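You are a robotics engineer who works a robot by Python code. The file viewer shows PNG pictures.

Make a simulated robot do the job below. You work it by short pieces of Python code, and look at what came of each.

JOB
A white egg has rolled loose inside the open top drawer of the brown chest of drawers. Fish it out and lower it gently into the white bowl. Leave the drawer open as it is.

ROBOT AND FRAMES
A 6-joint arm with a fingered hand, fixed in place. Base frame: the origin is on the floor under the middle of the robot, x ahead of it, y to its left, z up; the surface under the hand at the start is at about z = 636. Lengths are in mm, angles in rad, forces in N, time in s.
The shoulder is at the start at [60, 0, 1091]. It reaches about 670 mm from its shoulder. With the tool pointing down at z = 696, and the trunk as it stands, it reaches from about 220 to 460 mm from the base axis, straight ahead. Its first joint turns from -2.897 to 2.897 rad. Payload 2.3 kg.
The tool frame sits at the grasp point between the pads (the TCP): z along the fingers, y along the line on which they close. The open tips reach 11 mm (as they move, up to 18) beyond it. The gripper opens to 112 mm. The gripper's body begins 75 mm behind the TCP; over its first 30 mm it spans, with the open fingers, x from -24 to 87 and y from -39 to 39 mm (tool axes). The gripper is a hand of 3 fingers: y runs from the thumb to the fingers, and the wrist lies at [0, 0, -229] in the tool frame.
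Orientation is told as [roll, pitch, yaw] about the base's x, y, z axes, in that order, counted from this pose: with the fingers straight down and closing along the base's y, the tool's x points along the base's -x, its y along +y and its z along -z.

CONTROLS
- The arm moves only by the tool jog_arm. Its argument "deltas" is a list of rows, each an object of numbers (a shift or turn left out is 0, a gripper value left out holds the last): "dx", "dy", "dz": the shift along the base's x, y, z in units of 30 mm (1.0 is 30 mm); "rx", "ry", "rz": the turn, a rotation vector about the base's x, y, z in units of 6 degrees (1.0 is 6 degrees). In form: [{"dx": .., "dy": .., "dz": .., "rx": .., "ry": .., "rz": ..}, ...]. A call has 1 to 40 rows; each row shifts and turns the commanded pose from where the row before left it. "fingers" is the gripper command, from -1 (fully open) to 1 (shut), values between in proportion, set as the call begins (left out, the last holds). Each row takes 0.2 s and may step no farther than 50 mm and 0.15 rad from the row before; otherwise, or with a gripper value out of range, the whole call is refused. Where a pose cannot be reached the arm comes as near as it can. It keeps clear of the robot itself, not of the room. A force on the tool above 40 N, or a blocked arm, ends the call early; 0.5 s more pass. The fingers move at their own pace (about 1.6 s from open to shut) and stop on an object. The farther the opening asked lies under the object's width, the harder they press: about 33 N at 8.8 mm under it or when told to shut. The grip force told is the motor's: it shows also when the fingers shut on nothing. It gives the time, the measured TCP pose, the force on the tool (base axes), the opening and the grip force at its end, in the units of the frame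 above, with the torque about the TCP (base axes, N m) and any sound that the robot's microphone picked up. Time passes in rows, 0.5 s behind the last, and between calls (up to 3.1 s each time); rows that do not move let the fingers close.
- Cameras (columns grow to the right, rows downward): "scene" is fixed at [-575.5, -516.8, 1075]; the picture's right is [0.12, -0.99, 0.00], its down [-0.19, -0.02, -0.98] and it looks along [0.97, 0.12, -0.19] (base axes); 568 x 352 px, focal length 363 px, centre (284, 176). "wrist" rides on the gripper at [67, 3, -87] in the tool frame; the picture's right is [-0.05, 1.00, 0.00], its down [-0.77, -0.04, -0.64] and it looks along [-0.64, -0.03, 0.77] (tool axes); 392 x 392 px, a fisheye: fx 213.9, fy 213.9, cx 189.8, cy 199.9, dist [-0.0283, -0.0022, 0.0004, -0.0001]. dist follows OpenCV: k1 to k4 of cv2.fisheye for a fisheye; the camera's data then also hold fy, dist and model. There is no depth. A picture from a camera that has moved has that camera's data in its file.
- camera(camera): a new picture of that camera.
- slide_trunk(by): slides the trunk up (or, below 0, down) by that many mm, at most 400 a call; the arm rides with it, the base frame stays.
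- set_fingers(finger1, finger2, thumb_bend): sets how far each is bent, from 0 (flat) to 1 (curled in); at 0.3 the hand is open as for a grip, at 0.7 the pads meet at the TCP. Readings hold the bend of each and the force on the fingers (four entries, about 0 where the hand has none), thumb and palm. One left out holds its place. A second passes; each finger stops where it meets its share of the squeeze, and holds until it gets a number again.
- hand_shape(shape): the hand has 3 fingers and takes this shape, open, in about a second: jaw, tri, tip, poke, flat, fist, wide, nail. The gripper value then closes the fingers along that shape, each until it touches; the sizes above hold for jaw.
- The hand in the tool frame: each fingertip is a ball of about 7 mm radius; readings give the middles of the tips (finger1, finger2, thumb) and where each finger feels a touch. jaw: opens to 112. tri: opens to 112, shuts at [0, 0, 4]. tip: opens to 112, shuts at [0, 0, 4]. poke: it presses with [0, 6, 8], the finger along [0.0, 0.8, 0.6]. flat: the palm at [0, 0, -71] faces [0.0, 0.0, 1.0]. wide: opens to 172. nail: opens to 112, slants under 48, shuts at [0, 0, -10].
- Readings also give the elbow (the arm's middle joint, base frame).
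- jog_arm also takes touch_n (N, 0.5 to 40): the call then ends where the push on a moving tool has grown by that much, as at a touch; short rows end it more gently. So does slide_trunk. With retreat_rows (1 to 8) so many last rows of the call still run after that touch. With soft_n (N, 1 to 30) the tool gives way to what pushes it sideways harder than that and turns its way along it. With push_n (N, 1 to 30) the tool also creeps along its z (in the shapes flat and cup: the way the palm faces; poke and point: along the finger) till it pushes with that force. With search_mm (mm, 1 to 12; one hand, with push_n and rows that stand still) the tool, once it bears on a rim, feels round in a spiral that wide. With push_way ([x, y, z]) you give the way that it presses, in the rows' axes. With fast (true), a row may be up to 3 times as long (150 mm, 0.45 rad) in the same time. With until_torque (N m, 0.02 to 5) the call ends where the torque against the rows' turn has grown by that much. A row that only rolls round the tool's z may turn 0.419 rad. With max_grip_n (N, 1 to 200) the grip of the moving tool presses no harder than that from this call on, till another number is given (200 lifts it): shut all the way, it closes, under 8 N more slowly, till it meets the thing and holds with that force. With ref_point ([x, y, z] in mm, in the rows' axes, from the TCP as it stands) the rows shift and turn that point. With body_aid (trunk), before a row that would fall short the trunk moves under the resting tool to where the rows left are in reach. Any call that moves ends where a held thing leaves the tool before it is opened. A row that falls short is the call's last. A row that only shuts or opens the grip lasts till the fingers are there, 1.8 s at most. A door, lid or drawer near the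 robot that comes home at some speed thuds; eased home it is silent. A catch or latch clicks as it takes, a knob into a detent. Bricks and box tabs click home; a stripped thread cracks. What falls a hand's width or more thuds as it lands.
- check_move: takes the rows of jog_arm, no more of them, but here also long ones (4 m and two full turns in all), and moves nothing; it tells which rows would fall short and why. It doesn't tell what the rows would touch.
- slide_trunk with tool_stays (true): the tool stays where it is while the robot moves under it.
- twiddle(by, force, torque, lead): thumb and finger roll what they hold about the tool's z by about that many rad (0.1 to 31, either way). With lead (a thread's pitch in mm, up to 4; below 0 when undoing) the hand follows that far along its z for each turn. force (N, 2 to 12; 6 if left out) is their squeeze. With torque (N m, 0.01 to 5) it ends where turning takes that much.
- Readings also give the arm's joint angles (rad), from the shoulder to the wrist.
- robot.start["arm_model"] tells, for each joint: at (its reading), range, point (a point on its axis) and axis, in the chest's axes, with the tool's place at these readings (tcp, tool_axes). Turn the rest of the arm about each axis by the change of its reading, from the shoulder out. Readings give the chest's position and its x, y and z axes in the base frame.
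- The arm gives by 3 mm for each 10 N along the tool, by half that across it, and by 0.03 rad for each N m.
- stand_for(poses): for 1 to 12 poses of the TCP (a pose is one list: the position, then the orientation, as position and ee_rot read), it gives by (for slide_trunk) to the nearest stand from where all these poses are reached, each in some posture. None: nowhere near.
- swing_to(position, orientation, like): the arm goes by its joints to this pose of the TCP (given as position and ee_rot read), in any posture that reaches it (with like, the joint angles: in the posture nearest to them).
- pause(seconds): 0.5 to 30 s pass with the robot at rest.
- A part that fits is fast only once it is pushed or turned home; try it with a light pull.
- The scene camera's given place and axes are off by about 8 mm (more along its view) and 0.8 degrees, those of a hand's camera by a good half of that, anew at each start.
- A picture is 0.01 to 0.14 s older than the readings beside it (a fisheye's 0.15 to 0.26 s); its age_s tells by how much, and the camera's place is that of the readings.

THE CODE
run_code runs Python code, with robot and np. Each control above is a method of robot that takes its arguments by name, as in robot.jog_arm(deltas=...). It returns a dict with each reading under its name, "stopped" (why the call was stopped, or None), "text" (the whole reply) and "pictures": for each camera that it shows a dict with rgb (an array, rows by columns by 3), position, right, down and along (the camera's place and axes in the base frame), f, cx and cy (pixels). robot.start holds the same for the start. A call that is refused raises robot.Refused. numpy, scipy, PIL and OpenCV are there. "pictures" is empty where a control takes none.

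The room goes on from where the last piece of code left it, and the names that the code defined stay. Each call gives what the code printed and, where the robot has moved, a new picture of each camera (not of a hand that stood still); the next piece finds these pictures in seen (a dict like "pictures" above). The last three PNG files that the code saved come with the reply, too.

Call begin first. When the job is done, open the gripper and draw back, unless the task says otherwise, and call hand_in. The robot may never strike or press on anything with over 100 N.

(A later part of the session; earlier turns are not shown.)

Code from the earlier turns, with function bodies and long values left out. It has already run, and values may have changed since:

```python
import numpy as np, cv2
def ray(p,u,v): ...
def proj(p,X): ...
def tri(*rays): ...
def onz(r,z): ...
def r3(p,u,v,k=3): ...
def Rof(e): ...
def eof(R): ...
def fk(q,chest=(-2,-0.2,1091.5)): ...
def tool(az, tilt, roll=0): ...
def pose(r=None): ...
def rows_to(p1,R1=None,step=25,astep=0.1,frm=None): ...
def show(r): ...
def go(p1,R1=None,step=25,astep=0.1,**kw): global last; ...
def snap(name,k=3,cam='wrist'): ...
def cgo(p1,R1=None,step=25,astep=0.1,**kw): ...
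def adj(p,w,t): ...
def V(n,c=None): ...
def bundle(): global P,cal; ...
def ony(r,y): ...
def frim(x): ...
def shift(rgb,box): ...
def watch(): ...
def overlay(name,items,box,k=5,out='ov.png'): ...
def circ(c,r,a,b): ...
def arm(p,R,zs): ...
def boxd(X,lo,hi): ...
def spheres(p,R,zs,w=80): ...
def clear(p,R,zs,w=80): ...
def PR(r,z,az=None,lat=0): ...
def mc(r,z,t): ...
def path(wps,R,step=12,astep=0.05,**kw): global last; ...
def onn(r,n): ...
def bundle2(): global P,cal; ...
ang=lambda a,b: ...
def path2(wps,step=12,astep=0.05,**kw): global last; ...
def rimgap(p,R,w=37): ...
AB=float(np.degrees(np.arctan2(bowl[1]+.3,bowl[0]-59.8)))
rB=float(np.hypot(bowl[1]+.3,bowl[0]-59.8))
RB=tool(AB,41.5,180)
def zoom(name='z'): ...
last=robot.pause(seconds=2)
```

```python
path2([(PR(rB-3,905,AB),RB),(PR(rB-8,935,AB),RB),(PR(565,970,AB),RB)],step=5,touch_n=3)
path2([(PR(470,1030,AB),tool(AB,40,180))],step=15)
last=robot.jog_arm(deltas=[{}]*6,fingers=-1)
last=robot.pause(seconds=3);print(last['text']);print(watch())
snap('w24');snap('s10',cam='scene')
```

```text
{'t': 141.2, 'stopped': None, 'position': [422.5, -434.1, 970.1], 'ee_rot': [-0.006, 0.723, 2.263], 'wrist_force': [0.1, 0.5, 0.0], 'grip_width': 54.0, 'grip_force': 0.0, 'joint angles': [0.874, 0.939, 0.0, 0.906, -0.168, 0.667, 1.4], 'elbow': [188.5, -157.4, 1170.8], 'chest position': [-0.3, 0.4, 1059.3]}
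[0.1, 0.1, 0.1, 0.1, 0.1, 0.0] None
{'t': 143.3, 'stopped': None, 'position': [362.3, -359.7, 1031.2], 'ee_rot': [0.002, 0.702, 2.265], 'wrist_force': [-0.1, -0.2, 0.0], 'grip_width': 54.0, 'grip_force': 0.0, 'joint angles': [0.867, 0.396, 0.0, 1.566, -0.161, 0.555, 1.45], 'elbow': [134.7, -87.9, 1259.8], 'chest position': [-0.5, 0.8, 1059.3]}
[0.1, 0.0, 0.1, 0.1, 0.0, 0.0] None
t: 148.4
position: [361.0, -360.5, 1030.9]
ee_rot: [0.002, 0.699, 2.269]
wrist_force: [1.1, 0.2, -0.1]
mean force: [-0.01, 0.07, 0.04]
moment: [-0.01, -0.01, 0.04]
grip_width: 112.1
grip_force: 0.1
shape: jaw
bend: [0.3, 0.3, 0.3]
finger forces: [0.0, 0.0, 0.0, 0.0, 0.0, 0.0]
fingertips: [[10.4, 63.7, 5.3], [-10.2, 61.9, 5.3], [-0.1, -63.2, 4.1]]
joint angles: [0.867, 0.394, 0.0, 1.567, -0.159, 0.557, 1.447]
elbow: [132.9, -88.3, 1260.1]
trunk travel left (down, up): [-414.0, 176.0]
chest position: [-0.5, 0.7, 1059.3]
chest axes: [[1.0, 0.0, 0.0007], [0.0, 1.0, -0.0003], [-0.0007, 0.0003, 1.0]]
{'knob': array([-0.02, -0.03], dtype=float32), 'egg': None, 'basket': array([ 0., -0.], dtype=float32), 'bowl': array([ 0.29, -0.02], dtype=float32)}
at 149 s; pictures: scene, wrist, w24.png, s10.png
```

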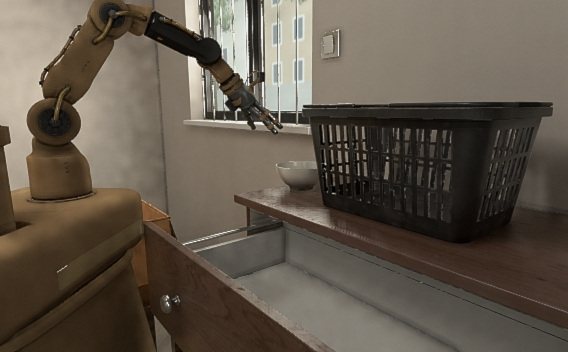

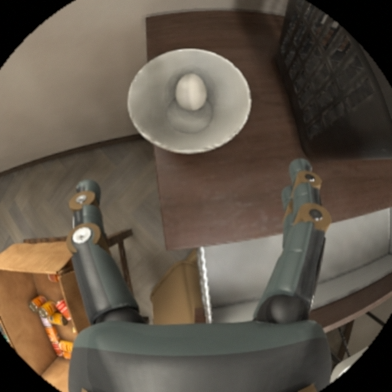

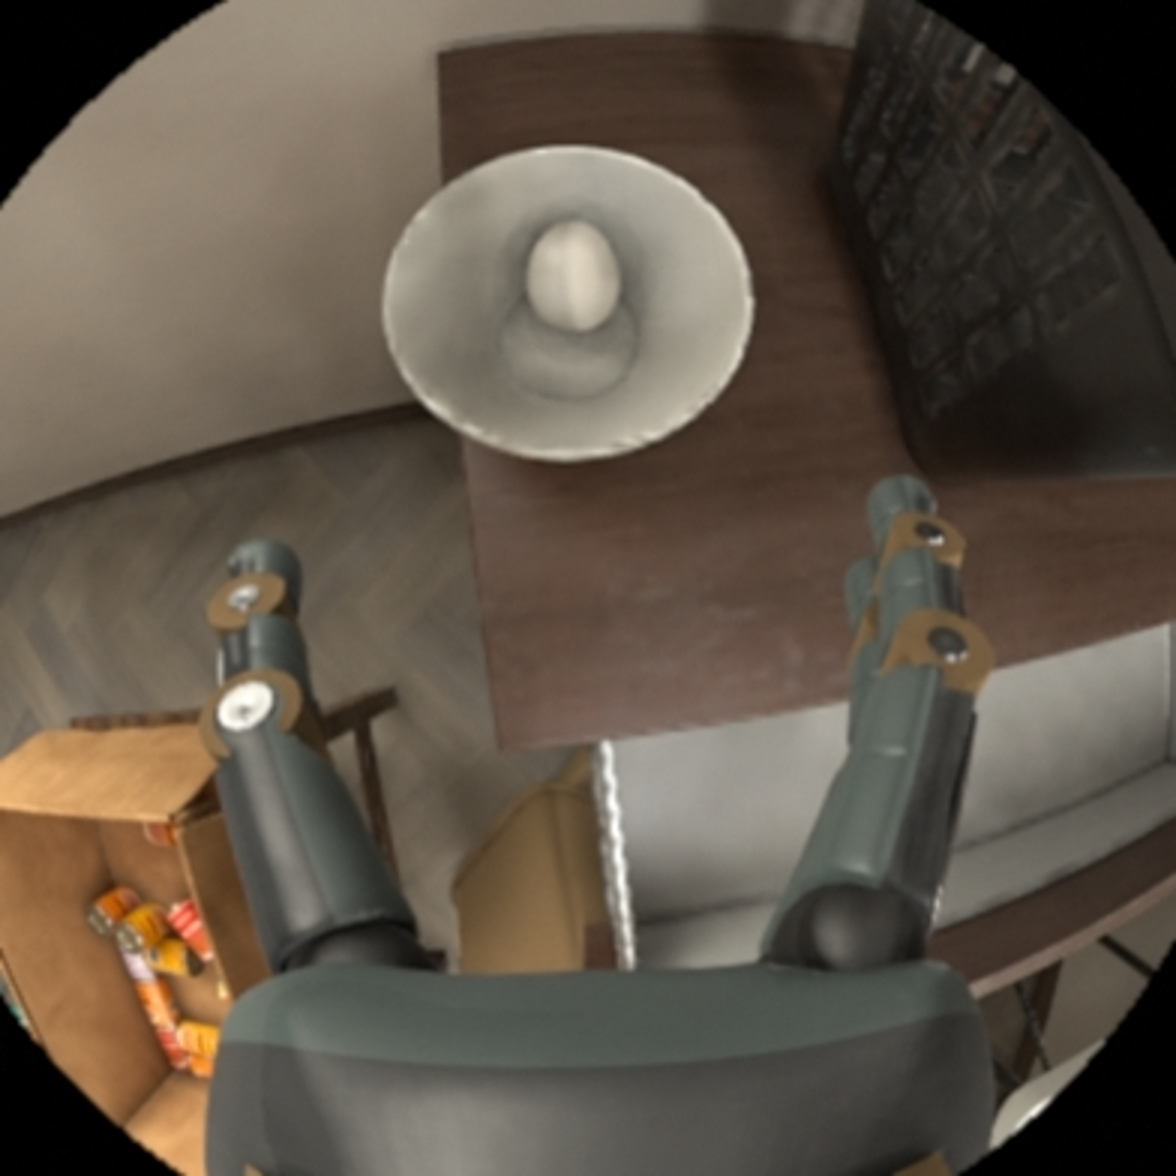

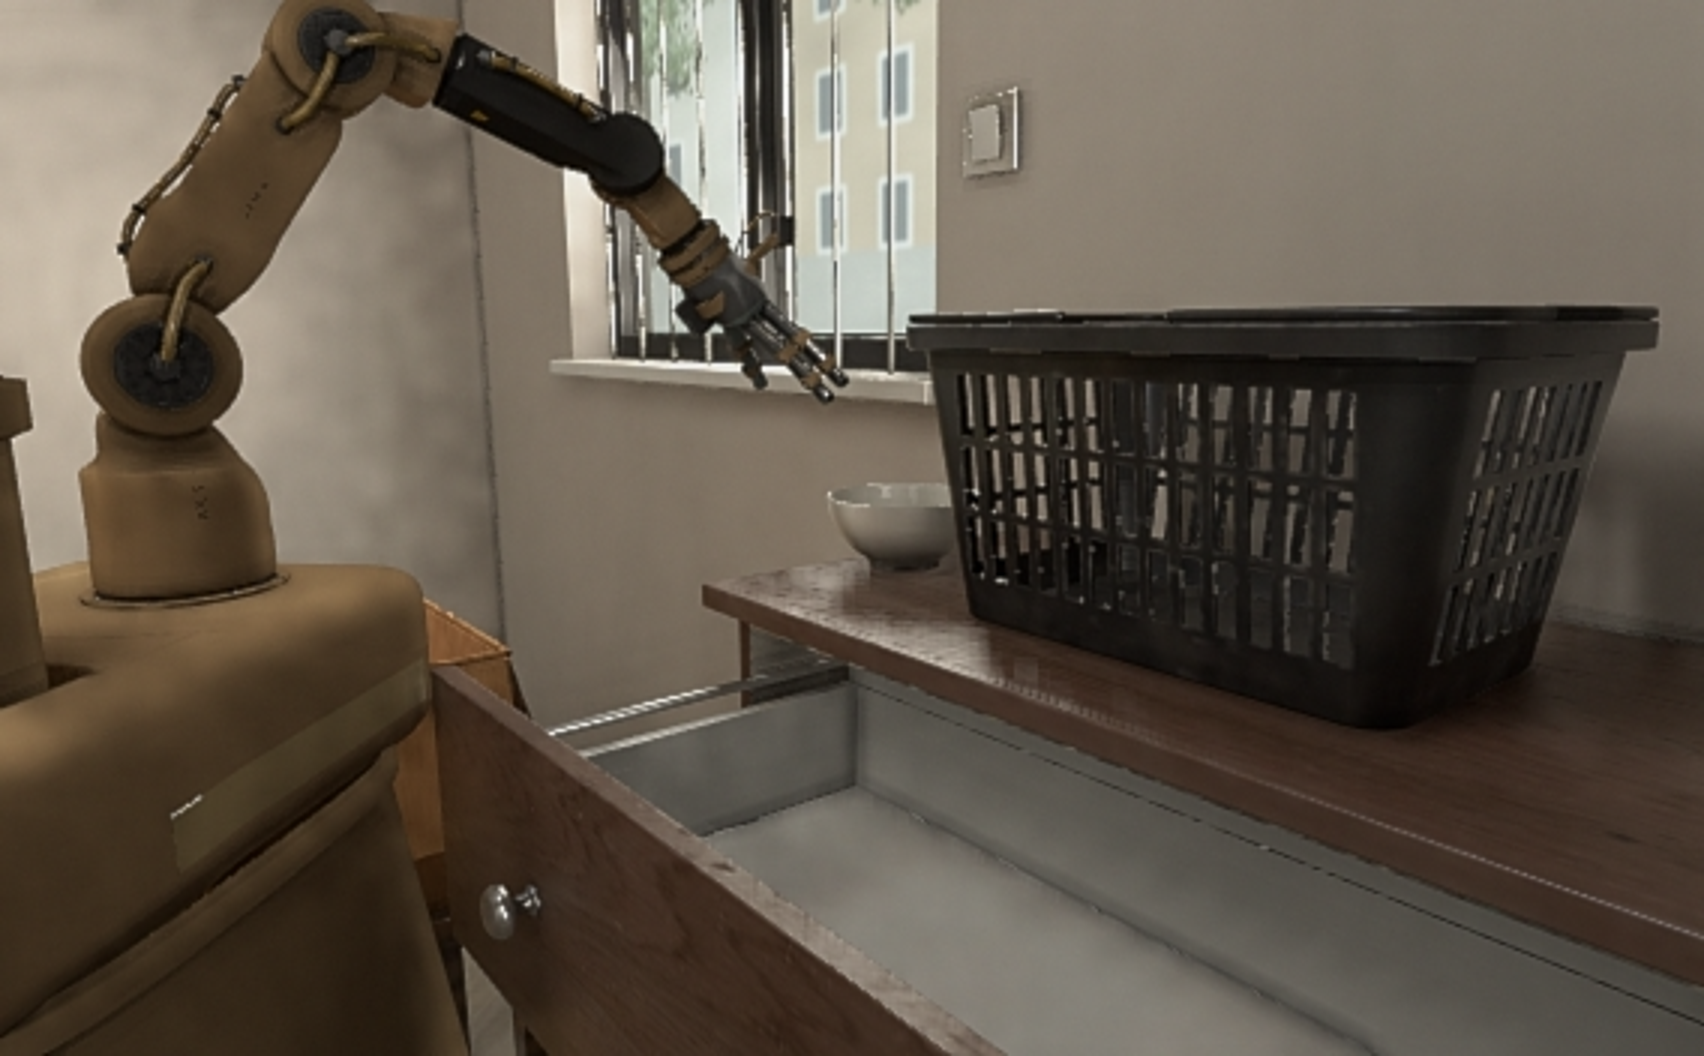

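Request:
hand_in()

```text
Handed in.
```

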